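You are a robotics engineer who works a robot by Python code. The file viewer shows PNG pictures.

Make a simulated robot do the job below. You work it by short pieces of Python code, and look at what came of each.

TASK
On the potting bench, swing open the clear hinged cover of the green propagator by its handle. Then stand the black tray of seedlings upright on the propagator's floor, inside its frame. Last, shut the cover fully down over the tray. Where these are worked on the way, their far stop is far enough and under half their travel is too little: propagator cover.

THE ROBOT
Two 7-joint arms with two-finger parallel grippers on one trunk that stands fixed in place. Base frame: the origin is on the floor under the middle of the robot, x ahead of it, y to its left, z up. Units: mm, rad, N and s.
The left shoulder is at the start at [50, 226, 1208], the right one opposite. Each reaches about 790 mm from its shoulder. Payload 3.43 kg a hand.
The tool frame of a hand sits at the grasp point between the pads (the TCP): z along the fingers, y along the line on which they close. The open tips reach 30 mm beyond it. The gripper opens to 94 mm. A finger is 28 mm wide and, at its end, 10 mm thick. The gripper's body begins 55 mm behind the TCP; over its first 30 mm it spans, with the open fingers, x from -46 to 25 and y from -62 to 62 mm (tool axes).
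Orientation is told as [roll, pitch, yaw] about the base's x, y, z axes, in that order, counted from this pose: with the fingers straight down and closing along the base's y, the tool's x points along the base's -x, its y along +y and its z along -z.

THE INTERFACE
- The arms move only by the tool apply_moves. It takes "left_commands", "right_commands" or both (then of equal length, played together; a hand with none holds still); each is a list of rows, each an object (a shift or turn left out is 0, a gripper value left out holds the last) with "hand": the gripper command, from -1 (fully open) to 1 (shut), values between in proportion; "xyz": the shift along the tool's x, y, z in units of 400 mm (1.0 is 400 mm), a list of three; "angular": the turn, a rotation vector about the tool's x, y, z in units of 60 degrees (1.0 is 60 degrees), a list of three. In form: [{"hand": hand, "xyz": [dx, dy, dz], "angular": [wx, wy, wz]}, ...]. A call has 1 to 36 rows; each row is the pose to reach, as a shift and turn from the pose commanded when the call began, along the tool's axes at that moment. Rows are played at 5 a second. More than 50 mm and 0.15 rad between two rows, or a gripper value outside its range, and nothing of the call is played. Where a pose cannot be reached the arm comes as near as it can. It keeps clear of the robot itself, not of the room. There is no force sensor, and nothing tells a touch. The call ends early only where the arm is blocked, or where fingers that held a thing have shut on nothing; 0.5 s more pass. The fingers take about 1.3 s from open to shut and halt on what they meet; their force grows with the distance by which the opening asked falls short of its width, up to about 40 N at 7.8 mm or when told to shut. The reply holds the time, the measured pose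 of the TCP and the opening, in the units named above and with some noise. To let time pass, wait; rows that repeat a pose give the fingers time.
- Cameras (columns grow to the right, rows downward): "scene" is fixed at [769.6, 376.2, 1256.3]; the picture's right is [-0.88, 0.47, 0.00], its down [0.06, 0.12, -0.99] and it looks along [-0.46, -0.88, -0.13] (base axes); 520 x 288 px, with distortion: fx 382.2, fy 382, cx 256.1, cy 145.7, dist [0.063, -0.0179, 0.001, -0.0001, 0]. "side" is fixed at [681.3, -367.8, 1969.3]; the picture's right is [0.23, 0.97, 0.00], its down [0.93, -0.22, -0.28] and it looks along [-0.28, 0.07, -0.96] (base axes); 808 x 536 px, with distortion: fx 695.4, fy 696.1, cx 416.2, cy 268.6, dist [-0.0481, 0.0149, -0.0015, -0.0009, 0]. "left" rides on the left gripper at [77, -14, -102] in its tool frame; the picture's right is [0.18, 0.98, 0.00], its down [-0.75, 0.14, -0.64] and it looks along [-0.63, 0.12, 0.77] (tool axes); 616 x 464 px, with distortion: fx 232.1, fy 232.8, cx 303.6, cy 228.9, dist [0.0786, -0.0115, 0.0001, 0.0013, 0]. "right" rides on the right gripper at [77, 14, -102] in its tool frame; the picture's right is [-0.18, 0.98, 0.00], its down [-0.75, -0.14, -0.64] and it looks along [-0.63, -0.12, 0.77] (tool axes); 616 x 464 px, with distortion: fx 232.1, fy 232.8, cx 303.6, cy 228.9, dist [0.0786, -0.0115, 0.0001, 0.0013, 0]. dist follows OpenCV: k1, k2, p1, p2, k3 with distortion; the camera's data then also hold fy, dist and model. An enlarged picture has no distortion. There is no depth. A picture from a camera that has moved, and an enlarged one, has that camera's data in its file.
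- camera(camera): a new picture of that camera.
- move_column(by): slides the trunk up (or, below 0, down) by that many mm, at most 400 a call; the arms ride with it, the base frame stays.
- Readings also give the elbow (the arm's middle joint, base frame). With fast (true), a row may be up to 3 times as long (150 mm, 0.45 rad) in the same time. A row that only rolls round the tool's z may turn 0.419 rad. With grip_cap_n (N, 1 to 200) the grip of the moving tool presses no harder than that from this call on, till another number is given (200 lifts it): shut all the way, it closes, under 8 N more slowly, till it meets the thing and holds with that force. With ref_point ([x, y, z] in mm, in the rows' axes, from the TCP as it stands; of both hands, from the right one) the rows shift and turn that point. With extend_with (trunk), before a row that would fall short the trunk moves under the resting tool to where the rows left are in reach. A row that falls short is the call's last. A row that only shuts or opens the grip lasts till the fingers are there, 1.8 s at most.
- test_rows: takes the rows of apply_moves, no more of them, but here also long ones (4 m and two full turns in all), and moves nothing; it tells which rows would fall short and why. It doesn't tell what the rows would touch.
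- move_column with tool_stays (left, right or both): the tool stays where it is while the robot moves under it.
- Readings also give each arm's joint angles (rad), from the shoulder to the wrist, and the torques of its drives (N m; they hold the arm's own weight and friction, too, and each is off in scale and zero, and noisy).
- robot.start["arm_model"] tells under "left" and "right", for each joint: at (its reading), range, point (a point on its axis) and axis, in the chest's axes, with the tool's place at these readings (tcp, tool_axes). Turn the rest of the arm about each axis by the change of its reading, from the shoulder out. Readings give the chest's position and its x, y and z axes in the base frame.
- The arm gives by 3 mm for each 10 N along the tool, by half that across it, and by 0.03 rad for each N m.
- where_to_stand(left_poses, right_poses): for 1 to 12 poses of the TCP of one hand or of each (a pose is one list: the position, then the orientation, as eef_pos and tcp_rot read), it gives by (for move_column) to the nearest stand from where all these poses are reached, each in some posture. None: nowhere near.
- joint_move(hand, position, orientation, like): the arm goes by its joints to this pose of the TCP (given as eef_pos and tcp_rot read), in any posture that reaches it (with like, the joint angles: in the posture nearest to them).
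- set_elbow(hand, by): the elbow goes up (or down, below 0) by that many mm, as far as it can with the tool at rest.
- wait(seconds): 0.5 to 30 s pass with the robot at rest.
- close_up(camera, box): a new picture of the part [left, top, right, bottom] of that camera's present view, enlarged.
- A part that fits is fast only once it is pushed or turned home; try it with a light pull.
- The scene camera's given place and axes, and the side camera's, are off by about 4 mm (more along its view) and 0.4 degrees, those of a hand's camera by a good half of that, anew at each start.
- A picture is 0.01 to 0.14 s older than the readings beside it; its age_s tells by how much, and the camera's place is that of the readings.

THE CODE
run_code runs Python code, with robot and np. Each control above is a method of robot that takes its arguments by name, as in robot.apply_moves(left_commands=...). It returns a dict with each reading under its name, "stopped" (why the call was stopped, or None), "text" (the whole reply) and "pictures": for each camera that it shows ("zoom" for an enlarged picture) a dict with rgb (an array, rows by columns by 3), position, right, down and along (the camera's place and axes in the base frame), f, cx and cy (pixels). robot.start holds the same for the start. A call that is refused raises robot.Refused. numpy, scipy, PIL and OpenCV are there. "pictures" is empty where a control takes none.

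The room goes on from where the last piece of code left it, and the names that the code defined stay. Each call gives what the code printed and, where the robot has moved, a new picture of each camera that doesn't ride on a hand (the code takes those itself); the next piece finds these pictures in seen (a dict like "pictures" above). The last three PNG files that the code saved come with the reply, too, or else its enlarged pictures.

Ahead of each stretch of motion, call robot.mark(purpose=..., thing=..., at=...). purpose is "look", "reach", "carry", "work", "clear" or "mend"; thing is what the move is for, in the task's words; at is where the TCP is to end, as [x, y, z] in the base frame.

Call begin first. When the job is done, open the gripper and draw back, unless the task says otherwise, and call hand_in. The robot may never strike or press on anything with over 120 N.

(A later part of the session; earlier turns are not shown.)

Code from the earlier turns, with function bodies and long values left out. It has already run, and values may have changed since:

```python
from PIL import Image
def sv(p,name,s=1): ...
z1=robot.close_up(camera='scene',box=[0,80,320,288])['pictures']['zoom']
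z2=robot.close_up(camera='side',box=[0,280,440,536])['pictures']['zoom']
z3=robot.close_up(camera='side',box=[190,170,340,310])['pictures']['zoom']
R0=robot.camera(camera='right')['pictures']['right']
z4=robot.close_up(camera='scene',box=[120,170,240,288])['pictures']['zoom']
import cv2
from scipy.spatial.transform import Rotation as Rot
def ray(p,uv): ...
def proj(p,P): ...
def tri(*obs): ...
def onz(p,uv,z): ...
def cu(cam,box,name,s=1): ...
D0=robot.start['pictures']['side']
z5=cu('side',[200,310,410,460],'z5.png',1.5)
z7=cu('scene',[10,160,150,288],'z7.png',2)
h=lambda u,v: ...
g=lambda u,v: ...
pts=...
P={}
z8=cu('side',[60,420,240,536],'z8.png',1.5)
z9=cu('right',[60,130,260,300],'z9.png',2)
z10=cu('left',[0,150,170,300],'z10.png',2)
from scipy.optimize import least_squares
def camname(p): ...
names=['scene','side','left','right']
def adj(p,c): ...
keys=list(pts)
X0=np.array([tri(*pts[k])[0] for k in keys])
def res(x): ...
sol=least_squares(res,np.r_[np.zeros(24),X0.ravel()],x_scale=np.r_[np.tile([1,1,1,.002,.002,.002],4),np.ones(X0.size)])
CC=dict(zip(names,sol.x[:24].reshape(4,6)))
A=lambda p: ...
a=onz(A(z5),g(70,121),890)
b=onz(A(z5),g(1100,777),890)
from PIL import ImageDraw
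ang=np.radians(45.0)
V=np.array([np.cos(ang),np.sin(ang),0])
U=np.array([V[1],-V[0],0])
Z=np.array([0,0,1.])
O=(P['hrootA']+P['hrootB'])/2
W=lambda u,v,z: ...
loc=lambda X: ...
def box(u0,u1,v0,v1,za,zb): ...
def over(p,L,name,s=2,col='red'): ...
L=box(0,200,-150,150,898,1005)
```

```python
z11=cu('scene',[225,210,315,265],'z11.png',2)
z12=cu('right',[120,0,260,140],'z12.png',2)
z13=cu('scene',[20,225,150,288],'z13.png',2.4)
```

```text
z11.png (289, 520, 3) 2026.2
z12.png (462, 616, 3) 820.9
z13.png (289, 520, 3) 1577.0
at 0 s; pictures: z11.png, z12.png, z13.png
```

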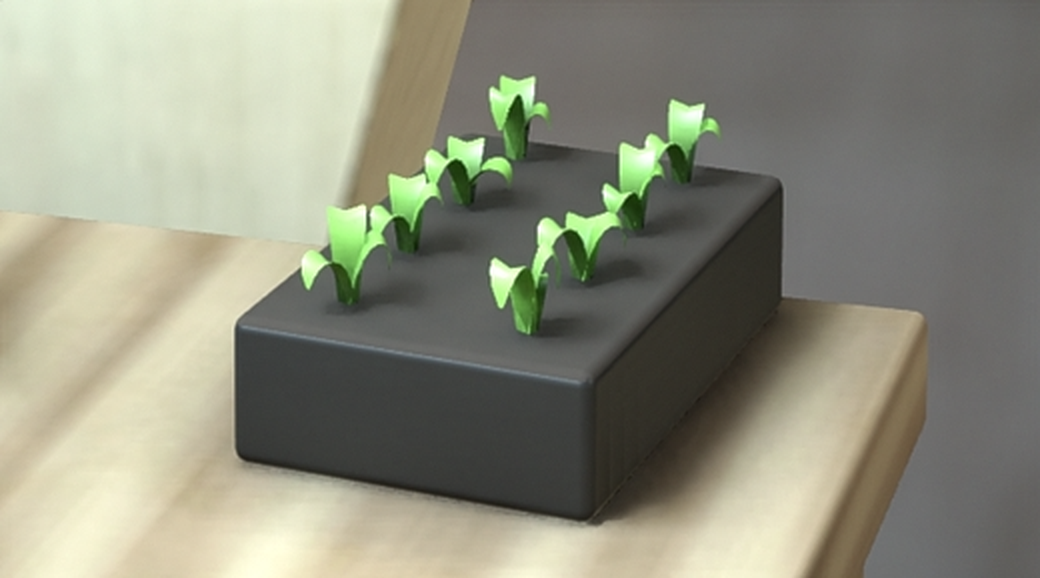

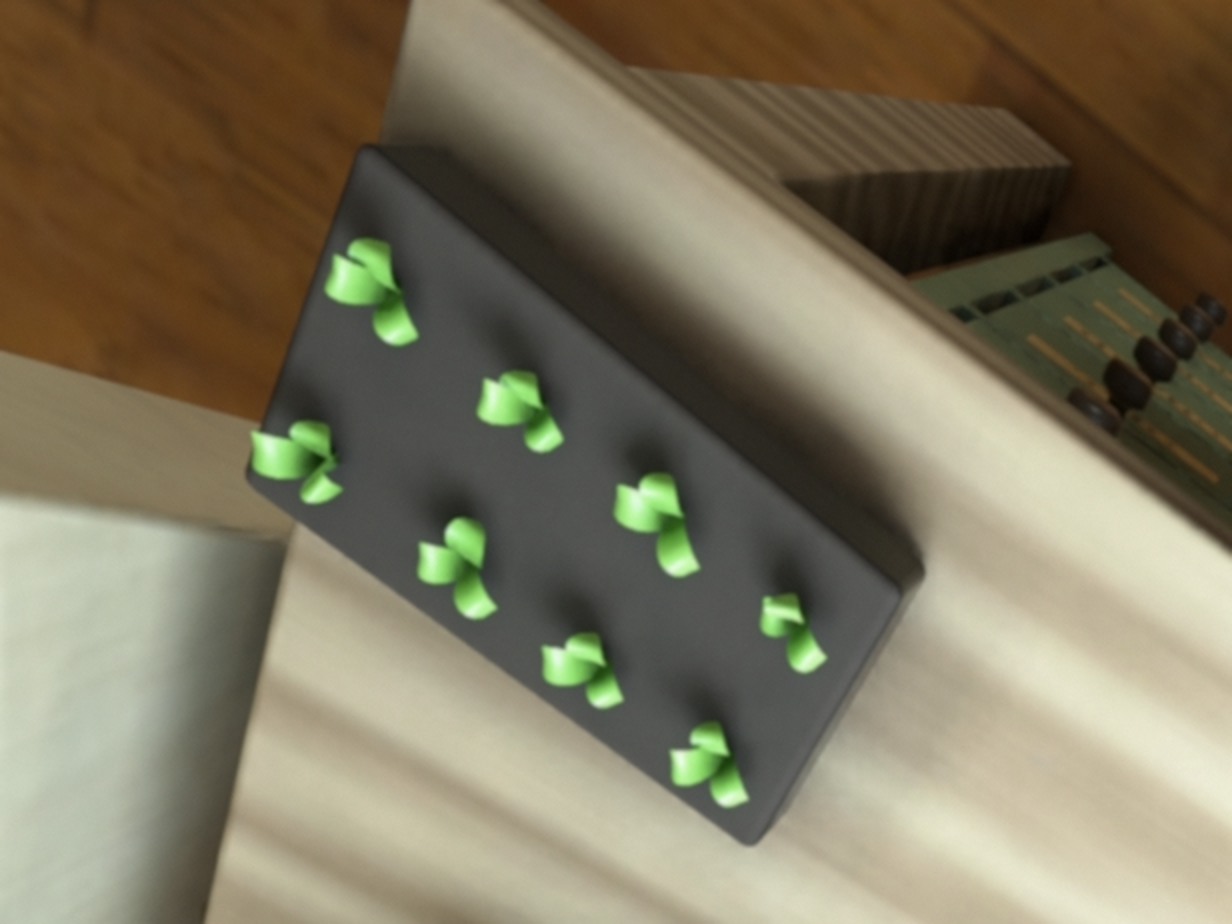

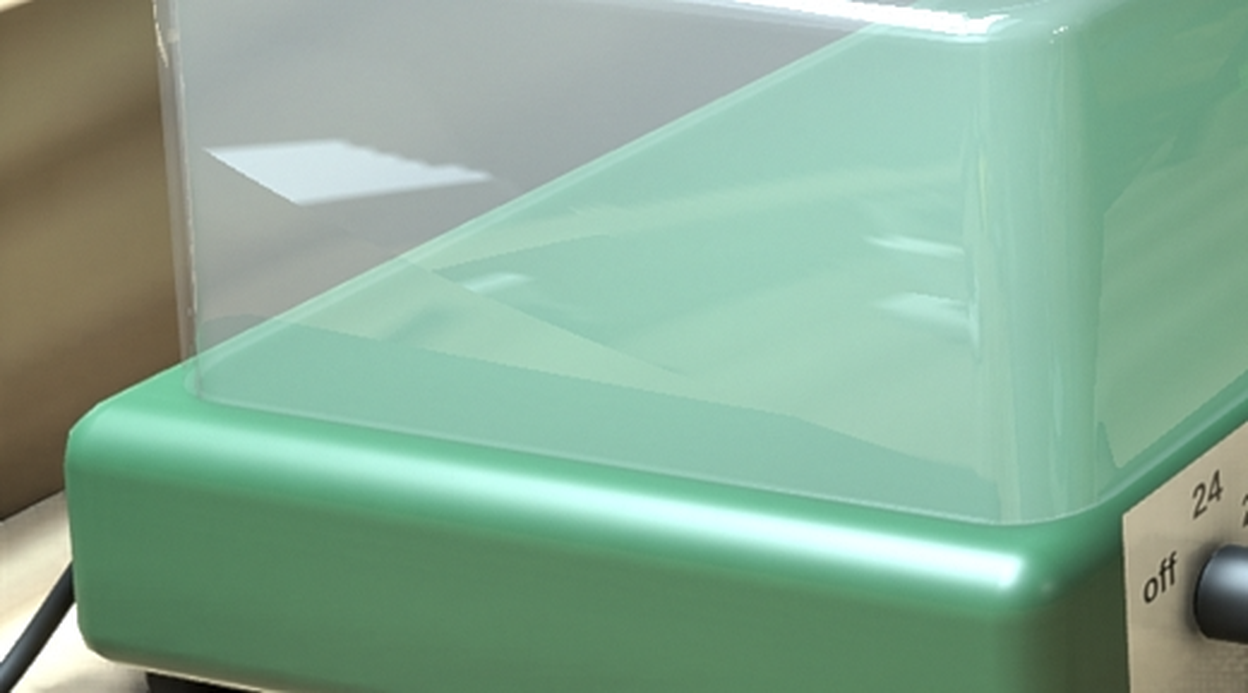

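```python
T={
'backL':[(z11,h(239,324)),(z3,(456,450)),(z12,h(750,846))],
'frontL':[(z11,h(591,381)),(z3,(599,276)),(z12,h(902,590))],
'frontR':[(z11,h(781,179)),(z3,(332,76)),(z12,h(364,143))],
'backR':[(z11,h(470,132)),(z3,(183,240)),(z12,h(245,479))],
'frontLb':[(z11,h(592,521)),(z3,(610,305)),(z12,h(926,569))],
'backLb':[(z11,h(237,460)),(z3,(469,470))],
'bench':[(z11,h(925,313)),(z3,(382,31))],
's1':[(z11,h(527,290)),(z3,(526,286)),(z12,h(790,625))],
's2':[(z11,h(583,245)),(z3,(453,232)),(z12,h(660,520))],
's3':[(z11,h(636,190)),(z3,(386,178)),(z12,h(522,405))],
's4':[(z11,h(683,145)),(z3,(320,126)),(z12,h(378,285))],
's5':[(z11,h(347,260)),(z3,(448,374)),(z12,h(712,762))],
}
TP={}
for k,o in T.items():
    X,e=tri(*[(A(p),uv) for p,uv in o]);TP[k]=X;print(k,loc(X),e)
n=np.linalg.norm
print(n(TP['backL']-TP['frontL']),n(TP['backR']-TP['frontR']),n(TP['backL']-TP['backR']),n(TP['frontL']-TP['frontR']))
print('bench front',[loc(onz(A(z3),uv,828)) for uv in[(400,41),(808,279)]],[loc(onz(A(D0),uv,828)) for uv in[(500,324),(800,492)]])
print('bench side',[loc(onz(A(z3),uv,829)) for uv in[(370,45),(0,538)]])
# bench top thickness
for z in (830,810,800,795,790):print(z,(proj(A(z11),W(-281,-304,z))+.5)*2)
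# back board
def onu(p,uv,u):
    o,d=ray(p,uv);return loc(o+d*(u-(o-O)@U)/(d@U))
def onv(p,uv,v):
    o,d=ray(p,uv);return loc(o+d*(v-(o-O)@V)/(d@V))
print('board',onu(A(z9),h(197,672),342),onu(A(z10),h(0,420),342),onu(A(z7),h(0,325),342))
print('lamp',[loc(onz(A(z2),uv,1250)) for uv in[(37,243),(460,538),(60,205)]],onu(A(z1),(124,38),100),onu(A(z1),(247,32),100))
print('seedling top',onv(A(z11),h(347,205),-170),onv(A(z11),h(685,100),-275))
# beam
print('beam',tri((A(z1),(400,0)),(A(D0),(120,85))))
```

```text
backL [-129.4 -150.1  865.3] [0.6 1.  0.5]
frontL [-225.6 -140.2  866.1] [0.5 0.5 0. ]
frontR [-241.9 -294.3  867.2] [0.3 0.3 0.1]
backR [-146.2 -305.3  867.1] [1.5 1.3 0.5]
frontLb [-225.1 -140.2  829.6] [0.6 0.4 0.6]
backLb [-128.9 -150.7  828.8] [0.2 0.2]
bench [-281.5 -304.9  828.4] [0.2 0.2]
s1 [-203.  -161.4  879. ] [0.1 0.5 0.6]
s2 [-207.1 -202.3  877. ] [0.4 0.5 0.7]
s3 [-212.4 -241.3  878.9] [0.1 0.3 0.3]
s4 [-217.2 -279.7  879.3] [0.6 0.3 0.3]
s5 [-153.3 -167.3  879.1] [0.3 0.4 0.1]
96.75352698048872 96.37012068579634 156.08611867376936 154.97123930858655
bench front [array([-282. , -295.1,  828. ]), array([-282.2,  -70.7,  828. ])] [array([-274.2,  192.5,  828. ]), array([-284.9,  737.8,  828. ])]
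bench side [array([-272.8, -305.4,  829. ]), array([   3.8, -308.7,  829. ])]
830 [[923.8 308.8]]
810 [[922.5 376.7]]
800 [[921.8 410.5]]
795 [[921.5 427.4]]
790 [[921.2 444.3]]
board [ 342.  -304.6  954.6] [342.  -10.  956.2] [342.  175.9 956. ]
lamp [array([ 149.2, -200.5, 1250. ]), array([ 151.7,   96.4, 1250. ]), array([ 125.7, -203.5, 1250. ])] [ 100.   155.6 1231.5] [ 100.  -195.1 1233. ]
seedling top [-152.7 -170.   892.9] [-218.1 -275.   893.9]
beam (array([ 188.8, -585.2, 1294.3]), array([10.8, 10.8]))
at 0 s; pictures: none, as the robot has not moved
```

```python
from scipy.spatial.transform import Slerp
from scipy.interpolate import PchipInterpolator, CubicSpline
RD=np.diag([-1.,1,-1])
def Rof(rpy): return Rot.from_euler('xyz',rpy).as_matrix()@RD
def rpyof(R): return Rot.from_matrix(R@RD.T).as_euler('xyz')
def Rh(phi,yaw=0):
    f=np.radians(phi);z=U*np.cos(f)-Z*np.sin(f);x=-V
    return Rot.from_rotvec(Z*np.radians(yaw)).as_matrix()@np.c_[x,np.cross(z,x),z]
def Rdn(yaw=0):
    x=-U;z=-Z
    return Rot.from_rotvec(Z*np.radians(yaw)).as_matrix()@np.c_[x,np.cross(z,x),z]
cur=[np.array([280.4,-299.1,1311.7]),RD.copy()]
gv=lambda w:float(np.clip(1-2*w/94,-1,1))
def rows(poses,c=None):
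    p0,R0_=c or cur;out=[]
    for p,R,w in poses:
        r={'xyz':(R0_.T@(p-p0)/400).tolist(),'angular':(Rot.from_matrix(R0_.T@R).as_rotvec()/(np.pi/3)).tolist()}
        if w is not None:r['hand']=gv(w)
        out.append(r)
    return out
HU,HZ=240.,898.
def bar(th):
    t=np.radians(th);a,b=-29-HU,926-HZ
    return W(HU+a*np.cos(t)+b*np.sin(t),0,HZ-a*np.sin(t)+b*np.cos(t))
def hp(th,phi,d=15,w=None):
    R=Rh(phi);return (bar(th)-d*R[:,2],R,w)
seq=[hp(0,10,80),hp(0,10),hp(20,6),hp(45,2),hp(72,-3),hp(72,-3,150),
 (W(-115,-228,930),Rdn(6),None),(W(-115,-228,867),Rdn(6),None),(W(-205,-220,867),Rdn(0),None),(W(-205,-220,950),Rdn(0),None),
 (W(-370,-220,930),Rh(30),None),(W(-370,-220,848),Rh(0),None),(W(-318,-220,848),Rh(0),None),(W(-318,-200,940),Rh(0),None),(W(-38,0,930),Rh(0),None),(W(40,0,940),Rh(30),None),hp(72,-3,150),hp(72,-3)]
r=robot.test_rows(right_commands=rows(seq));print(r)
M=robot.start['arm_model']['right']
def fk(q,chest=np.array([0,0,1207.5])):
    Rr=np.eye(3);t=np.zeros(3);J=[]
    for i in range(7):
        a=np.array(M['axis'][i]);a=a/n(a);c=np.array(M['point'][i])
        J.append(Rr@c+t+chest)
        Ri=Rot.from_rotvec(a*(q[i]-M['at'][i])).as_matrix()
        t=t+Rr@(c-Ri@c);Rr=Rr@Ri
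    return Rr@np.array(M['tcp'])+t+chest,Rr@np.array(M['tool_axes']).T,J
lim=np.array(M['range'])
def ik(p,R,q0):
    def f(q):
        a,b,_=fk(q);return np.r_[(a-p),200*Rot.from_matrix(b@R.T).as_rotvec(),2*(q-q0)]
    s=least_squares(f,np.clip(q0,lim[:,0]+.021,lim[:,1]-.021),bounds=(lim[:,0]+.02,lim[:,1]-.02));return s.x,n(s.fun[:6])
q=np.array(M['at']);pp,RR=cur
for p,R,_ in seq:
    sl=Slerp([0,1],Rot.from_matrix([RR,R]))
    for s in np.linspace(0,1,9)[1:]: q,e=ik(pp+(p-pp)*s,sl(s).as_matrix(),q)
    pp,RR=p,R;print(loc(p),np.round(q,2).tolist(),round(e,1),'elbow',loc(fk(q)[2][3]))
# beam edges: intersection of planes seen by two cameras
def plane(p,a,b):
    o,d1=ray(p,a);_,d2=ray(p,b);m=np.cross(d1,d2);return m/n(m),o
def line_at(pl1,pl2,z):
    return loc(np.linalg.solve(np.array([pl1[0],pl2[0],Z]),[pl1[0]@pl1[1],pl2[0]@pl2[1],z]))
p1=plane(A(z1),(362,205),(414,10));p2=plane(A(R0),h(280,163),h(0,110));p3=plane(A(D0),(182,282),(118,82))
for z in(830,1000,1200,1400):print('beam',line_at(p1,p2,z),line_at(p1,p3,z))
```

```text
{'stopped': None, 'text': 'right hand would fall short: row 1, 2, 3, 11, 12, 13, 14, 15, 16 (row 1: joint 1, 2 at its end (1 is at the shoulder); short by 31.0 mm and 0.105 rad; another posture of the arm reaches the last pose; with extend_with the robot looks for a place from which the rows are in reach)', 'right hand would fall short': 'row 1, 2, 3, 11, 12, 13, 14, 15, 16 (row 1: joint 1, 2 at its end (1 is at the shoulder); short by 31.0 mm and 0.105 rad; another posture of the arm reaches the last pose; with extend_with the robot looks for a place from which the rows are in reach)', 'pictures': {}}
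[-107.8   -0.   939.9] [-1.13, 2.55, 0.08, 2.06, -2.84, 1.48, -1.84] 33.8 elbow [-250.9  -98.3 1296.7]
[-43.8  -0.  928.6] [-1.13, 2.55, 0.03, 1.86, -2.84, 1.26, -1.86] 40.9 elbow [-250.6  -99.2 1296.4]
[ -18.1   -0.  1017.9] [-1.07, 2.55, 0.05, 1.81, -2.84, 1.38, -1.93] 1.4 elbow [-254.6 -102.8 1309.8]
[  54.6    0.  1108.5] [-0.9, 2.55, -0.04, 1.63, -2.84, 1.13, -2.03] 0.0 elbow [-269.5 -119.7 1348.6]
[ 168.5   -0.  1161.7] [-1.1, 2.55, 0.01, 1.03, -2.82, 0.78, -2.09] 0.0 elbow [-252.5 -101.5 1303.5]
[  33.7   -0.  1154.6] [-0.77, 2.55, -0.05, 1.75, -2.84, 1.23, -2.08] 2.8 elbow [-283.5 -133.9 1374.1]
[-115. -228.  930.] [0.04, 1.9, -0.71, 1.63, -1.2, 0.92, -2.66] 0.0 elbow [-323.1 -343.9 1293.5]
[-115. -228.  867.] [-0.04, 1.72, -0.66, 1.54, -1.35, 0.88, -2.62] 0.0 elbow [-312.2 -347.7 1240.4]
[-205. -220.  867.] [-0.08, 1.94, -0.87, 1.93, -1.44, 0.57, -2.23] 0.0 elbow [-319.4 -335.5 1302.8]
[-205. -220.  950.] [0.11, 2.17, -0.93, 2.04, -1.19, 0.68, -2.4] 0.0 elbow [-357.5 -334.2 1364.8]
[-370. -220.  930.] [1.09, 2.4, -2.05, 2.49, -2.84, 0.52, -2.98] 137.8 elbow [-520.8 -436.6 1297.1]
[-370. -220.  848.] [1.5, 2.18, -2.3, 2.49, -2.84, 1.08, -2.98] 233.0 elbow [-471.3 -443.2 1206.4]
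[-318. -220.  848.] [1.51, 2.11, -2.24, 2.49, -2.84, 1.17, -2.98] 214.7 elbow [-449.6 -437.5 1204.2]
[-318. -200.  940.] [1.33, 2.26, -1.96, 2.49, -2.84, 0.87, -2.98] 195.5 elbow [-488.8 -444.5 1243.1]
[-38.  -0. 930.] [-1.13, 2.55, 0.04, 1.86, -2.84, 1.35, -1.86] 63.7 elbow [-250.7  -99.1 1296.4]
[ 40.   0. 940.] [-1.13, 2.55, 0.0, 1.5, -2.64, 0.69, -2.06] 10.4 elbow [-250.5  -99.7 1296.2]
[  33.7   -0.  1154.6] [-0.77, 2.55, -0.05, 1.75, -2.84, 1.23, -2.08] 2.8 elbow [-283.5 -133.9 1374.1]
[ 168.5   -0.  1161.7] [-1.1, 2.55, 0.01, 1.03, -2.82, 0.78, -2.09] 0.0 elbow [-252.5 -101.5 1303.5]
beam [ -96.8 -354.7  830. ] [ -95.2 -361.9  830. ]
beam [-141.6 -353.2 1000. ] [-140.1 -360.3 1000. ]
beam [-194.4 -351.5 1200. ] [-192.9 -358.5 1200. ]
beam [-247.2 -349.8 1400. ] [-245.7 -356.6 1400. ]
at 0 s; pictures: scene, side
```

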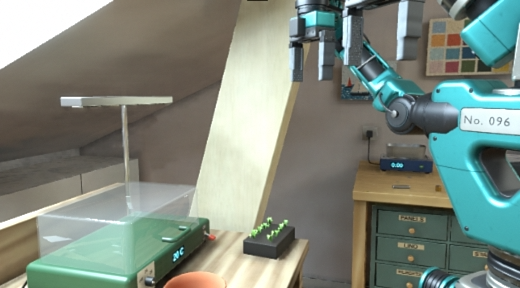

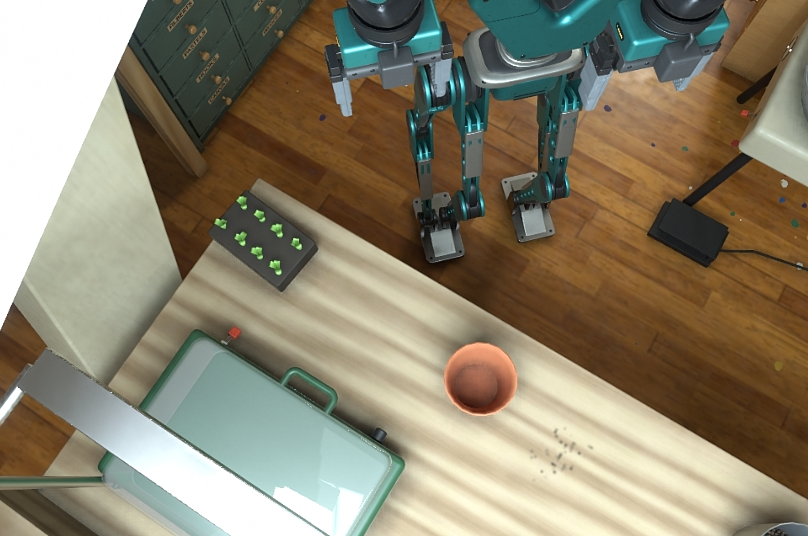

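```python
import time
AX=[np.array(a)/n(a) for a in M['axis']];PT=[np.array(c) for c in M['point']];AT=np.array(M['at'])
KS=[np.array([[0,-a[2],a[1]],[a[2],0,-a[0]],[-a[1],a[0],0]]) for a in AX];K2=[k@k for k in KS]
TA=np.array(M['tool_axes']).T;TC=np.array(M['tcp']);I3=np.eye(3)
def fk(q,cz=1207.5,jac=False):
    Rr=I3;t=np.array([0,0,cz]);J=[];Ax=[]
    for i in range(7):
        J.append(Rr@PT[i]+t);Ax.append(Rr@AX[i]);d=q[i]-AT[i]
        Ri=I3+np.sin(d)*KS[i]+(1-np.cos(d))*K2[i]
        t=t+Rr@(PT[i]-Ri@PT[i]);Rr=Rr@Ri
    p=Rr@TC+t;J=np.array(J);Ax=np.array(Ax)
    if jac:return p,Rr@TA,J,np.r_[np.cross(Ax,p-J).T,200*Ax.T]
    return p,Rr@TA,J
def ik(p,R,q0,cz=1207.5,it=40,m=.05):
    q=q0.copy()
    for _ in range(it):
        a,b,_,J=fk(q,cz,True);e=np.r_[p-a,200*cv2.Rodrigues(R@b.T)[0].ravel()]
        if n(e)<.2:break
        dq=J.T@np.linalg.solve(J@J.T+100*np.eye(6),e)
        bad=((q<=lim[:,0]+m+1e-6)&(dq<0))|((q>=lim[:,1]-m-1e-6)&(dq>0))
        if bad.any():
            J[:,bad]=0;dq=J.T@np.linalg.solve(J@J.T+100*np.eye(6),e)
        dq*=min(1,.5/(abs(dq).max()+1e-9))
        q=np.clip(q+dq,lim[:,0]+m,lim[:,1]-m)
    return q,n(e)
rng=np.random.default_rng(0)
def fam(p,R,cz=1207.5,N=120):
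    out=[]
    for _ in range(N):
        q,e=ik(p,R,rng.uniform(lim[:,0],lim[:,1]),cz)
        if e<.5 and all(n(q-o)>.45 for o in out):out.append(q)
    out.sort(key=lambda q:(q[5]>0,q[1]))
    for q in out:print('   ',np.round(q,2).tolist(),'elbow',loc(fk(q,cz)[2][3]),fk(q,cz)[2][3][:2])
for nm,(p,R,_) in [('handle0',hp(0,10)),('handle72',hp(72,-3)),('slide',seq[7]),('pregrasp',seq[11]),('place',seq[14])]:
    print(nm);fam(p,R)
```

```text
1.04, 1.11, -1.72, 1.72, -0.26, -1.44, 0.56] elbow [-260.2 -241.8 1127.5] [ 178.8 -489.6]
    [0.33, -0.34, 0.77, 1.72, 2.68, 0.32, 1.56] elbow [-524.4   -8.4  936.3] [ 157.1 -137.9]
    [1.54, -0.31, 2.42, 1.72, -2.36, 0.91, -0.96] elbow [-386.7  116.9 1182.7] [ 343.  -146.7]
    [0.14, -0.07, 0.44, 1.72, 2.35, 0.53, 2.22] elbow [-505.4  -93.7  909.4] [ 110.2 -211.6]
    [0.03, 0.34, 0.07, 1.72, 2.34, 0.85, 2.71] elbow [-444.4 -199.3  922.7] [  78.6 -329.4]
    [0.05, 0.61, -0.17, 1.72, 2.42, 1.04, 2.95] elbow [-395.8 -244.2  956.8] [  81.2 -395.5]
    [0.3, 0.98, -0.74, 1.72, 2.63, 1.29, -2.95] elbow [-316.8 -270.9 1039.6] [ 118.2 -470.3]
    [0.8, 1.11, -1.42, 1.72, 2.81, 1.41, -2.68] elbow [-272.9 -254.5 1104.1] [ 160.8 -489.7]
handle72
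    [1.45, 0.0, 1.57, 1.03, 0.52, -0.27, 2.72] elbow [-310.4   52.8 1171.3] [ 351.6 -245.8]
    [1.3, 0.02, 1.3, 1.03, 0.2, -0.21, -2.95] elbow [-312.    43.4 1132.1] [ 343.9 -251.4]
    [1.63, 0.03, 1.89, 1.03, 0.66, -0.38, 2.24] elbow [-304.1   48.4 1219. ] [ 353.  -253.5]
    [1.14, 0.1, 0.98, 1.03, -0.33, -0.23, -2.07] elbow [-309.1   17.4 1091.1] [ 327.5 -271.9]
    [1.79, 0.11, 2.21, 1.03, 0.66, -0.49, 1.89] elbow [-293.7   27.6 1260.5] [ 345.6 -275.5]
    [1.06, 0.16, 0.81, 1.03, -0.52, -0.27, -1.71] elbow [-305.5   -1.4 1074.4] [ 316.7 -287.6]
    [0.93, 0.33, 0.46, 1.03, -0.67, -0.4, -1.14] elbow [-293.5  -52.6 1052. ] [ 289.  -332.3]
    [0.88, 0.7, -0.22, 1.03, -0.55, -0.63, -0.49] elbow [-264.9 -145.9 1073. ] [ 243.3 -418.5]
    [1.87, 0.91, -2.39, 1.03, 0.04, -0.84, 0.57] elbow [-238.  -173.  1251.6] [ 243.2 -456.8]
    [1.09, 0.94, -0.87, 1.03, -0.36, -0.76, -0.1] elbow [-246.8 -188.3 1129.2] [ 226.1 -461.3]
    [1.64, 1.0, -1.92, 1.03, -0.1, -0.83, 0.36] elbow [-236.9 -191.  1213.9] [ 231.2 -470.2]
    [1.28, 1.0, -1.26, 1.03, -0.26, -0.8, 0.08] elbow [-241.2 -196.  1161.6] [ 224.7 -470.7]
    [-1.1, 2.51, 0.07, 1.03, 0.29, -0.79, 1.0] elbow [-250.5 -110.  1301. ] [ 278.8 -403.3]
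    [1.39, 0.0, 1.46, 1.03, -2.72, 0.25, -0.21] elbow [-311.5   50.6 1156. ] [ 349.3 -246.7]
    [1.56, 0.01, 1.76, 1.03, -2.51, 0.33, -0.73] elbow [-307.3   52.3 1199.3] [ 353.5 -248.4]
    [1.77, 0.1, 2.17, 1.03, -2.48, 0.48, -1.21] elbow [-295.2   31.2 1255.7] [ 347.  -271.9]
    [1.12, 0.11, 0.95, 1.03, 2.77, 0.23, 1.14] elbow [-308.6   14.4 1088.1] [ 325.8 -274.3]
    [0.94, 0.31, 0.49, 1.03, 2.48, 0.39, 1.96] elbow [-294.8  -47.7 1053.1] [ 291.6 -328. ]
    [0.87, 0.62, -0.06, 1.03, 2.55, 0.59, 2.53] elbow [-271.  -128.2 1062.3] [ 251.5 -401.7]
    [0.95, 0.83, -0.51, 1.03, 2.68, 0.7, 2.85] elbow [-255.  -171.2 1098.1] [ 232.4 -443.5]
slide
    [1.02, 0.14, 1.57, 1.54, -1.02, -1.63, -0.99] elbow [-314.6  -11.3 1050.7] [ 303.4 -288.2]
    [0.68, 0.19, 1.27, 1.54, -0.63, -1.88, -0.75] elbow [-349.5  -65.9  982.3] [ 240.  -302.1]
    [1.45, 0.23, 1.96, 1.54, -1.45, -1.2, -1.14] elbow [-272.6   -3.3 1164.4] [ 338.7 -312.2]
    [1.82, 0.45, 2.29, 1.54, -1.93, -0.78, -1.08] elbow [-249.8  -64.  1261.3] [ 311.9 -371.3]
    [2.12, 0.72, 2.52, 1.54, -2.65, -0.49, -0.66] elbow [-250.9 -155.4 1308.3] [ 246.5 -435.1]
    [-0.16, 0.8, 0.58, 1.54, 0.77, -1.8, 0.26] elbow [-390.8 -316.9 1002.9] [  33.4 -450.4]
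    [-0.51, 1.15, 0.44, 1.54, 1.21, -1.46, 0.48] elbow [-367.9 -373.7 1098. ] [   9.4 -506.8]
    [-1.01, 1.41, 0.62, 1.54, 1.49, -1.17, 0.55] elbow [-341.7 -376.3 1173.1] [  26.1 -527.2]
    [1.12, 1.66, -1.67, 1.54, 1.63, -1.03, 0.55] elbow [-327.1 -365.7 1208.3] [  43.8 -530. ]
    [0.58, 1.66, -1.18, 1.54, 1.68, -0.98, 0.55] elbow [-322.1 -360.4 1219.7] [  51.2 -529.8]
    [0.15, 1.69, -0.81, 1.54, 1.74, -0.92, 0.54] elbow [-316.2 -353.3 1232.1] [  60.4 -528.9]
    [2.06, 1.72, -2.48, 1.54, 1.51, -1.15, 0.55] elbow [-339.8 -375.3 1178. ] [  28.1 -527.8]
    [-0.51, 1.91, -0.44, 1.54, 2.1, -0.67, 0.41] elbow [-290.  -306.9 1280.6] [ 111.7 -514.7]
    [-0.8, 2.19, -0.5, 1.54, 2.79, -0.47, -0.04] elbow [-264.7 -231.6 1310.9] [ 182.9 -479.3]
    [-1.01, 2.41, -0.62, 1.54, -2.69, -0.48, -0.63] elbow [-251.4 -159.7 1309.3] [ 243.1 -437.9]
    [1.29, 0.18, 1.83, 1.54, 1.84, 1.37, 2.04] elbow [-286.5    2.7 1122.1] [ 333.1 -298.2]
    [0.7, 0.19, 1.29, 1.54, 2.49, 1.87, 2.37] elbow [-347.7  -62.   985.2] [ 244.  -300.6]
    [1.64, 0.33, 2.14, 1.54, 1.47, 0.99, 2.0] elbow [-258.2  -26.6 1217.5] [ 332.4 -338.9]
    [-0.16, 0.79, 0.58, 1.54, -2.38, 1.81, -2.89] elbow [-391.  -315.1 1001.2] [  34.5 -449. ]
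    [-1.03, 1.41, 0.63, 1.54, -1.65, 1.16, -2.59] elbow [-341.1 -376.  1174.7] [  26.7 -527.4]
    [1.33, 1.66, -1.86, 1.54, -1.53, 1.05, -2.59] elbow [-329.1 -367.6 1203.8] [  41.1 -529.9]
    [0.51, 1.67, -1.12, 1.54, -1.45, 0.97, -2.6] elbow [-321.3 -359.6 1221.3] [  52.3 -529.7]
    [1.67, 1.67, -2.16, 1.54, -1.57, 1.08, -2.59] elbow [-332.8 -370.7 1195. ] [  36.3 -529.5]
    [2.12, 1.73, -2.52, 1.54, -1.65, 1.17, -2.59] elbow [-341.2 -376.1 1174.3] [  26.5 -527.3]
    [-0.34, 1.81, -0.48, 1.54, -1.21, 0.78, -2.66] elbow [-301.1 -329.5 1261.7] [  87.9 -522.8]
    [-0.7, 2.08, -0.46, 1.54, -0.67, 0.53, -2.95] elbow [-273.6 -263.  1302.9] [ 154.4 -495.2]
    [-0.86, 2.25, -0.52, 1.54, -0.14, 0.45, 2.95] elbow [-260.3 -212.8 1312.9] [ 199.3 -469.1]
    [-0.96, 2.36, -0.58, 1.54, 0.27, 0.46, 2.65] elbow [-253.6 -176.7 1311.9] [ 229.5 -448.3]
    [-1.1, 2.49, -0.68, 1.54, 0.73, 0.54, 2.32] elbow [-248.6 -130.2 1300.8] [ 265.9 -419. ]
pregrasp
    [-1.08, -0.26, 0.32, 1.95, -2.52, -0.74, 1.26] elbow [-766.7 -272.7 1051.3] [-201.2 -153.4]
    [-1.04, 0.66, -0.41, 1.95, -1.63, -1.59, 0.77] elbow [-553.2 -416.2 1067.8] [-151.7 -405.9]
    [-0.8, 0.91, -0.79, 1.95, -1.43, -1.9, 0.79] elbow [-468.7 -403.3 1060. ] [ -82.8 -456.5]
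    [2.41, 2.2, 2.26, 1.95, -1.39, -1.95, 0.8] elbow [-453.9 -397.6 1057.9] [ -68.4 -462.9]
    [-1.09, -0.21, 0.28, 1.95, 0.69, 0.77, -1.94] elbow [-760.9 -285.1 1053.5] [-205.9 -166.3]
    [-1.1, 0.52, -0.27, 1.95, 1.41, 1.44, -2.35] elbow [-596.5 -411.1 1069.4] [-178.7 -371.6]
    [-0.78, 0.92, -0.82, 1.95, 1.73, 1.92, -2.35] elbow [-463.4 -401.4 1059.2] [ -77.7 -458.8]
    [2.23, 2.32, 2.52, 1.95, 1.64, 1.78, -2.37] elbow [-499.1 -411.6 1063.5] [-110.1 -440.8]
place
    [0.35, -0.35, 0.85, 1.62, 0.31, -0.04, -2.37] elbow [-522.3   -2.6  939.5] [ 162.6 -135.2]
    [0.33, -0.33, 0.81, 1.62, -0.57, -0.04, -1.46] elbow [-522.5  -10.6  935.3] [ 156.8 -140.7]
    [0.31, -0.31, 0.78, 1.62, -0.95, -0.06, -1.05] elbow [-522.1  -18.   931.8] [ 151.9 -146.2]
    [1.49, -0.23, 2.49, 1.62, 0.91, -1.12, 2.04] elbow [-368.   103.3 1168. ] [ 346.6 -169.5]
    [0.23, -0.22, 0.64, 1.62, -1.29, -0.18, -0.6] elbow [-518.4  -48.8  919.7] [ 132.7 -170.6]
    [0.03, 0.44, -0.06, 1.62, -1.08, -0.86, -0.07] elbow [-426.5 -217.8  933.4] [  78.2 -355.2]
    [0.17, 0.82, -0.54, 1.62, -0.84, -1.2, 0.2] elbow [-347.8 -260.3  998.9] [ 103.8 -440.8]
    [1.47, 0.9, -2.45, 1.62, -0.13, -1.61, 0.95] elbow [-236.6 -169.  1171.3] [ 247.  -454.9]
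    [0.37, 0.97, -0.88, 1.62, -0.71, -1.33, 0.35] elbow [-311.7 -260.7 1039.1] [ 129.1 -466.6]
    [1.15, 1.03, -1.96, 1.62, -0.35, -1.55, 0.72] elbow [-251.9 -215.4 1129.8] [ 203.3 -476.9]
    [0.87, 1.06, -1.58, 1.62, -0.48, -1.5, 0.59] elbow [-267.9 -237.2 1100.4] [ 176.6 -480.9]
    [0.33, -0.34, 0.82, 1.62, 2.71, 0.04, 1.54] elbow [-522.5   -8.7  936.3] [ 158.2 -139.4]
    [0.31, -0.32, 0.79, 1.62, 2.3, 0.06, 1.96] elbow [-522.3  -15.1  933.2] [ 153.8 -144. ]
    [0.28, -0.28, 0.73, 1.62, 1.99, 0.1, 2.33] elbow [-521.3  -28.   927.4] [ 145.3 -153.9]
    [1.46, -0.26, 2.44, 1.62, -2.2, 1.08, -1.07] elbow [-376.9  107.8 1160.2] [ 343.5 -159.9]
    [0.1, -0.01, 0.38, 1.62, 1.86, 0.42, 2.78] elbow [-498.5 -114.8  907.3] [ 100.1 -231.4]
    [0.04, 0.25, 0.13, 1.62, 1.96, 0.68, 2.95] elbow [-461.4 -179.4  914.7] [  80.7 -303.3]
    [0.25, 0.89, -0.68, 1.62, 2.36, 1.26, -2.87] elbow [-331.1 -262.2 1016.7] [ 114.3 -454. ]
    [1.18, 1.02, -2.01, 1.62, 2.81, 1.56, -2.4] elbow [-250.  -211.8 1133.7] [ 207.2 -475.7]
    [0.65, 1.04, -1.28, 1.62, 2.57, 1.44, -2.65] elbow [-283.8 -249.9 1075.9] [ 156.4 -478.7]
at 0 s; pictures: none, as the robot has not moved
```

```python
q0=np.array(robot.start['right_joint angles'])
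for tgt,R in [(W(-135,0,985),Rh(15)),(W(-160,0,1030),Rh(20))]:
  for seed in ([0.0,0.8,-0.3,1.9,-0.8,-1.3,0.2],[0.4,1.1,-0.9,1.9,-0.6,-1.4,0.3],[1.0,1.2,-1.6,1.9,-0.3,-1.4,0.5]):
    q1,e=ik(tgt,R,np.array(seed));print(np.round(q1,2).tolist(),e)
    for s in np.linspace(0,1,9):
        p,Rr,J=fk(q0+(q1-q0)*s);d=(tgt-cur[0])/n(tgt-cur[0])
        print('   ',loc(p),p,'off',round(n(np.cross(p-cur[0],d))),'elbow',loc(J[3]),'wrist',loc(J[5]))
print('desk leg',onz(A(D0),(200,174),0))
```

```text
[-0.01, 0.81, -0.33, 2.17, -0.52, -1.49, -0.22] 0.003695622052835866
    [-323.1  -35.3 1311.8] [ 280.3 -299.2 1311.8] off 0 elbow [-367.3 -308.3 1400.5] wrist [-323.   -35.2 1501.8]
    [-296.5   23.8 1281.5] [ 341.  -276.2 1281.5] off 56 elbow [-342.  -326.8 1354.6] wrist [-269.1  -58.  1450.8]
    [-263.9   73.5 1273.2] [ 399.1 -264.1 1273.2] off 107 elbow [-323.5 -339.6 1303.7] wrist [-229.1  -73.6 1388.4]
    [-219.3  102.8 1272.2] [ 451.4 -275.  1272.2] off 147 elbow [-312.4 -346.3 1249.4] wrist [-205.   -80.8 1319. ]
    [-165.7  107.7 1260.2] [ 492.8 -309.4 1260.2] off 171 elbow [-309.2 -346.6 1193.7] wrist [-197.8  -79.2 1247.6]
    [-115.2   91.3 1223.2] [ 516.9 -356.6 1223.2] off 174 elbow [-314.1 -340.5 1138.4] wrist [-207.3  -68.9 1179. ]
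    [ -84.7   61.9 1157.7] [ 517.7 -399.  1157.7] off 149 elbow [-326.7 -328.2 1085.4] wrist [-232.2  -51.  1118.1]
    [ -88.9   29.  1072.3] [ 491.4 -419.3 1072.3] off 90 elbow [-346.7 -310.1 1036.5] wrist [-270.4  -27.3 1068.8]
    [-135.   -0.  985.] [ 438.3 -407.2  985. ] off 0 elbow [-373.4 -286.7  993.4] wrist [-318.5   -0.1 1034.2]
[0.36, 1.13, -0.85, 2.17, -0.32, -1.65, 0.13] 0.0009993390228206734
    [-323.1  -35.3 1311.8] [ 280.3 -299.2 1311.8] off 0 elbow [-367.3 -308.3 1400.5] wrist [-323.   -35.2 1501.8]
    [-295.6   22.4 1282.5] [ 340.5 -277.8 1282.5] off 54 elbow [-350.8 -327.9 1364.4] wrist [-270.6  -58.5 1452.6]
    [-258.7   70.7 1273.6] [ 400.8 -269.8 1273.6] off 106 elbow [-336.4 -341.8 1324.9] wrist [-231.2  -75.  1392.4]
    [-208.8   99.  1269. ] [ 456.2 -285.1 1269. ] off 147 elbow [-324.2 -349.4 1282.9] wrist [-206.8  -82.5 1325.1]
    [-152.1  104.2 1250.4] [ 499.9 -321.5 1250.4] off 172 elbow [-314.6 -350.4 1239.7] wrist [-198.6  -80.  1255.1]
    [-103.1   90.  1206.3] [ 524.5 -366.1 1206.3] off 174 elbow [-307.6 -344.8 1196.5] wrist [-206.9  -68.  1187.1]
    [ -78.2   63.9 1137.4] [ 523.6 -402.2 1137.4] off 145 elbow [-303.4 -332.7 1154.3] wrist [-230.9  -48.6 1125.5]
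    [ -88.6   32.7 1057.1] [ 494.2 -416.9 1057.1] off 84 elbow [-302.1 -314.6 1114.4] wrist [-269.   -24.7 1073.8]
    [-135.   -0.  985.] [ 438.3 -407.2  985. ] off 0 elbow [-303.8 -291.1 1077.8] wrist [-318.5   -0.1 1034.2]
[1.0, 1.22, -1.59, 2.17, -0.16, -1.71, 0.39] 0.0003725492314856764
    [-323.1  -35.3 1311.8] [ 280.3 -299.2 1311.8] off 0 elbow [-367.3 -308.3 1400.5] wrist [-323.   -35.2 1501.8]
    [-291.4   13.4 1284. ] [ 337.2 -287.1 1284. ] off 47 elbow [-360.  -335.7 1365.9] wrist [-267.6  -69.9 1453.2]
    [-247.4   54.2 1274.7] [ 397.2 -289.4 1274.7] off 95 elbow [-350.7 -354.2 1327.2] wrist [-226.3  -94.8 1390.8]
    [-191.2   77.2 1265.2] [ 453.1 -312.9 1265.2] off 137 elbow [-339.4 -362.8 1286.9] wrist [-201.5 -104.5 1319.8]
    [-133.4   81.8 1236.6] [ 497.3 -350.5 1236.6] off 163 elbow [-326.4 -361.3 1247.4] wrist [-194.6  -97.8 1246.9]
    [ -90.4   73.9 1181. ] [ 522.1 -386.5 1181. ] off 162 elbow [-312.  -350.1 1211. ] wrist [-205.5  -77.3 1178.5]
    [ -76.2   58.1 1106.8] [ 521.  -407.8 1106.8] off 129 elbow [-297.  -330.2 1180. ] wrist [-232.5  -49.2 1119.2]
    [ -94.    34.2 1034.1] [ 491.5 -412.  1034.1] off 70 elbow [-282.2 -303.  1156. ] wrist [-272.   -21.  1071.2]
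    [-135.   -0.  985.] [ 438.3 -407.2  985. ] off 0 elbow [-268.3 -270.3 1140.3] wrist [-318.5   -0.1 1034.2]
[0.06, 0.81, -0.27, 2.33, -0.35, -1.68, -0.37] 0.05449235872112726
    [-323.1  -35.3 1311.8] [ 280.3 -299.2 1311.8] off 0 elbow [-367.3 -308.3 1400.5] wrist [-323.   -35.2 1501.8]
    [-305.9   27.9 1283.6] [ 337.2 -266.6 1283.6] off 59 elbow [-343.  -327.7 1354.9] wrist [-276.4  -57.2 1450.9]
    [-283.5   80.5 1284.3] [ 390.2 -245.3 1284.3] off 112 elbow [-324.9 -340.8 1304.4] wrist [-243.5  -71.2 1391.4]
    [-245.9  109.8 1296.4] [ 437.5 -251.2 1296.4] off 151 elbow [-313.4 -347.1 1250.7] wrist [-225.6  -76.5 1327.7]
    [-194.6  111.9 1297.4] [ 475.3 -286.  1297.4] off 173 elbow [-309.  -346.4 1195.5] wrist [-223.1  -73.  1264.3]
    [-142.5   91.7 1268.9] [ 497.9 -337.1 1268.9] off 176 elbow [-311.8 -338.6 1140.7] wrist [-235.1  -61.7 1205.9]
    [-109.1   60.  1205.8] [ 499.  -383.1 1205.8] off 151 elbow [-321.7 -324.1 1088.2] wrist [-260.2  -44.1 1156.3]
    [-112.4   27.3 1118.7] [ 473.6 -403.9 1118.7] off 92 elbow [-338.5 -303.3 1039.6] wrist [-295.7  -22.7 1118.7]
    [-160.   -0. 1030.] [ 420.6 -389.5 1030. ] off 0 elbow [-361.5 -276.9  996.7] wrist [-338.6   -0.1 1095. ]
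[0.42, 1.16, -0.77, 2.33, -0.13, -1.77, 0.03] 0.012400765302534738
    [-323.1  -35.3 1311.8] [ 280.3 -299.2 1311.8] off 0 elbow [-367.3 -308.3 1400.5] wrist [-323.   -35.2 1501.8]
    [-306.6   25.9 1284.8] [ 335.3 -267.6 1284.8] off 57 elbow [-352.4 -328.4 1365.7] wrist [-279.   -56.8 1453.6]
    [-281.1   77.6 1284.1] [ 389.8 -249.1 1284.1] off 110 elbow [-338.9 -342.6 1327.7] wrist [-247.2  -71.3 1397.2]
    [-239.3  107.6 1291.9] [ 440.6 -257.4 1291.9] off 149 elbow [-326.9 -350.4 1287.5] wrist [-229.   -76.8 1336.3]
    [-185.4  112.5 1285.7] [ 482.2 -292.1 1285.7] off 173 elbow [-316.7 -351.6 1246.1] wrist [-225.1  -73.  1274.8]
    [-134.7   96.8 1249.9] [ 507.  -339.  1249.9] off 175 elbow [-308.4 -346.1 1204.8] wrist [-235.5  -60.8 1216.8]
    [-106.3   69.  1183.9] [ 507.4 -378.7 1183.9] off 147 elbow [-302.2 -333.9 1164.7] wrist [-259.2  -42.4 1165.9]
    [-114.4   35.9 1102.7] [ 478.3 -396.3 1102.7] off 86 elbow [-298.3 -315.6 1126.8] wrist [-294.4  -21.  1124.9]
    [-160.   -0. 1030.] [ 420.6 -389.6 1030. ] off 0 elbow [-296.8 -291.8 1092. ] wrist [-338.5   -0.1 1095. ]
[1.09, 1.27, -1.51, 2.33, 0.02, -1.79, 0.29] 0.0034153852340434647
    [-323.1  -35.3 1311.8] [ 280.3 -299.2 1311.8] off 0 elbow [-367.3 -308.3 1400.5] wrist [-323.   -35.2 1501.8]
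    [-302.5   15.9 1286.8] [ 331.1 -277.5 1286.8] off 48 elbow [-362.4 -336.5 1367.5] wrist [-276.7  -68.5 1455.1]
    [-269.9   59.8 1285.9] [ 385.2 -269.5 1285.9] off 95 elbow [-354.8 -355.8 1330.6] wrist [-242.9  -91.5 1397.5]
    [-221.9   84.9 1289.2] [ 436.9 -285.8 1289.2] off 135 elbow [-344.4 -365.4 1292.1] wrist [-223.8  -99.8 1333.9]
    [-166.7   89.8 1273.7] [ 479.4 -321.3 1273.7] off 162 elbow [-331.5 -364.9 1254.6] wrist [-220.2  -92.5 1270.1]
    [-121.7   81.2 1227.3] [ 505.1 -359.2 1227.3] off 164 elbow [-316.7 -354.8 1220.4] wrist [-232.3  -72.6 1211.8]
    [-103.9   64.5 1156.2] [ 505.9 -383.6 1156.2] off 133 elbow [-300.6 -336.1 1191.9] wrist [-258.4  -45.9 1162.7]
    [-119.5   38.7 1081.8] [ 476.6 -390.9 1081.8] off 74 elbow [-284.2 -310.3 1170.8] wrist [-295.4  -19.6 1124. ]
    [-160.   -0. 1030.] [ 420.6 -389.6 1030. ] off 0 elbow [-268.6 -279.2 1158.3] wrist [-338.5   -0.1 1095. ]
desk leg [-344.6 -805.4    0. ]
at 0 s; pictures: none, as the robot has not moved
```

```python
def rep(r):
    p=np.array(r['right_eef_pos']);R=Rof(r['right_tcp_rot'])
    print('t',r.get('clock'),'stop',r['stopped'],'loc',loc(p),'err',loc(p)-loc(cur[0]),'rot err deg',np.degrees(Rot.from_matrix(cur[1].T@R).as_rotvec()),'w',r['right_gripper_width'])
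    print('  q',r['right_joint angles'],'tau',r['right_joint torques'],'elbow',loc(np.array(r['right_elbow'])),'chest',r['chest position'])
tgt=W(-135,0,960);R=Rh(12)
q1,e=ik(tgt,R,np.array([0.6,1.15,-1.15,2.17,-0.25,-1.67,0.25]));print(q1,e)
robot.mark(purpose='reach',thing="handle of the propagator cover",at=hp(0,10)[0].tolist())
r=robot.joint_move(hand='right',position=tgt.tolist(),orientation=rpyof(R).tolist(),like=q1.tolist())
cur[:]=[tgt,R];rep(r);print(r['text'])
R1=robot.camera(camera='right')['pictures']['right']
L=box(0,240,-162,162,898,1005)+[(W(-29,-27,926),W(-29,27,926)),(W(0,40,926),W(-15,40,926)),(W(0,-40,926),W(-15,-40,926))]
over(R1,L,'a.png',2)
```

```text
[ 0.6  1.1 -1.2  2.1 -0.4 -1.7  0.3] 0.014074394469332441
t 5.1 stop None loc [-134.9   -0.4  960.5] err [ 0.1 -0.4  0.5] rot err deg [-0.1 -0.  -0.2] w 93.9
  q [0.517, 1.138, -1.136, 2.091, -0.386, -1.665, 0.286] tau [7.5, 9.54, 3.13, 3.43, -1.02, -0.39, -0.1] elbow [-295.2 -279.4 1087.3] chest [-1.8, 0.4, 1208.4]
clock: 5.1
left_eef_pos: [342.9, -44.8, 1330.7]
left_tcp_rot: [0.001, -0.001, 0.0]
left_gripper_width: 94.2
left_joint angles: [2.253, 0.042, -1.377, 1.26, -0.946, 1.937, -1.733]
left_joint torques: [10.7, 2.73, 4.71, -3.69, -0.16, 0.17, -0.01]
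left_elbow: [283.5, 221.3, 1404.4]
right_eef_pos: [438.1, -407.6, 960.5]
right_tcp_rot: [-1.359, 0.004, 0.787]
right_gripper_width: 93.9
right_joint angles: [0.517, 1.138, -1.136, 2.091, -0.386, -1.665, 0.286]
right_joint torques: [7.5, 9.54, 3.13, 3.43, -1.02, -0.39, -0.1]
right_elbow: [127.5, -491.5, 1087.3]
trunk travel left (down, up): [-235.0, 31.0]
chest position: [-1.8, 0.4, 1208.4]
chest axes: [[1.0, 0.0, 0.0], [0.0, 1.0, 0.0], [0.0, 0.0, 1.0]]
at 5 s; pictures: scene, side, a.png
```

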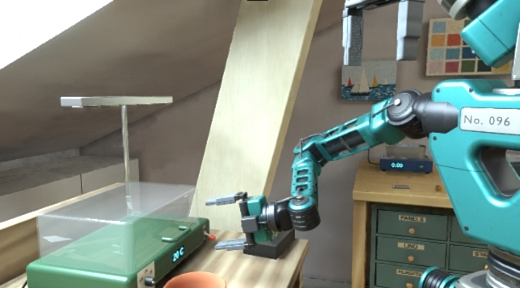

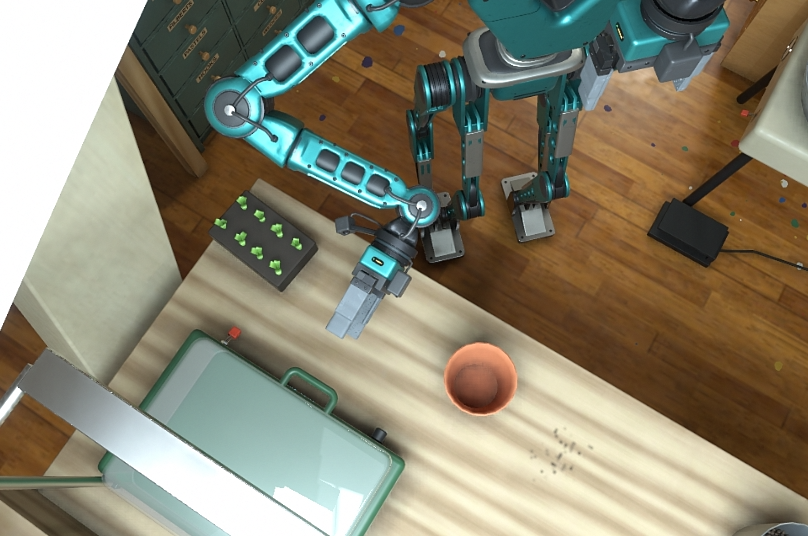

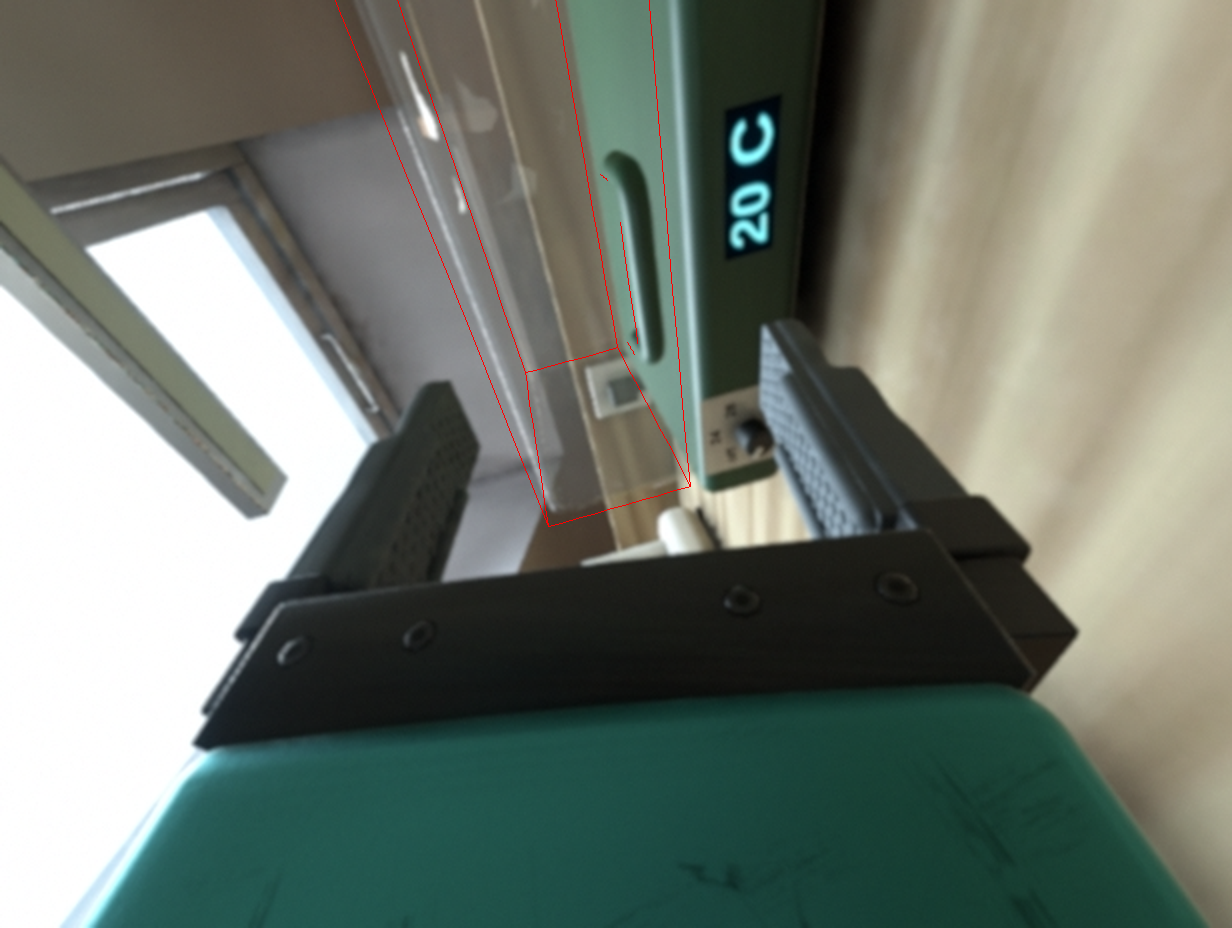

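```python
y1=cu('scene',[150,180,300,270],'y1.png',2)
y2=cu('side',[270,230,440,420],'y2.png',2)
y3=cu('right',[250,30,450,250],'y3.png',2)
r1=r
```

```text
y1.png (289, 520, 3) 1236.5
y2.png (539, 808, 3) 1965.4
y3.png (462, 616, 3) 510.8
at 5 s; pictures: y1.png, y2.png, y3.png
```

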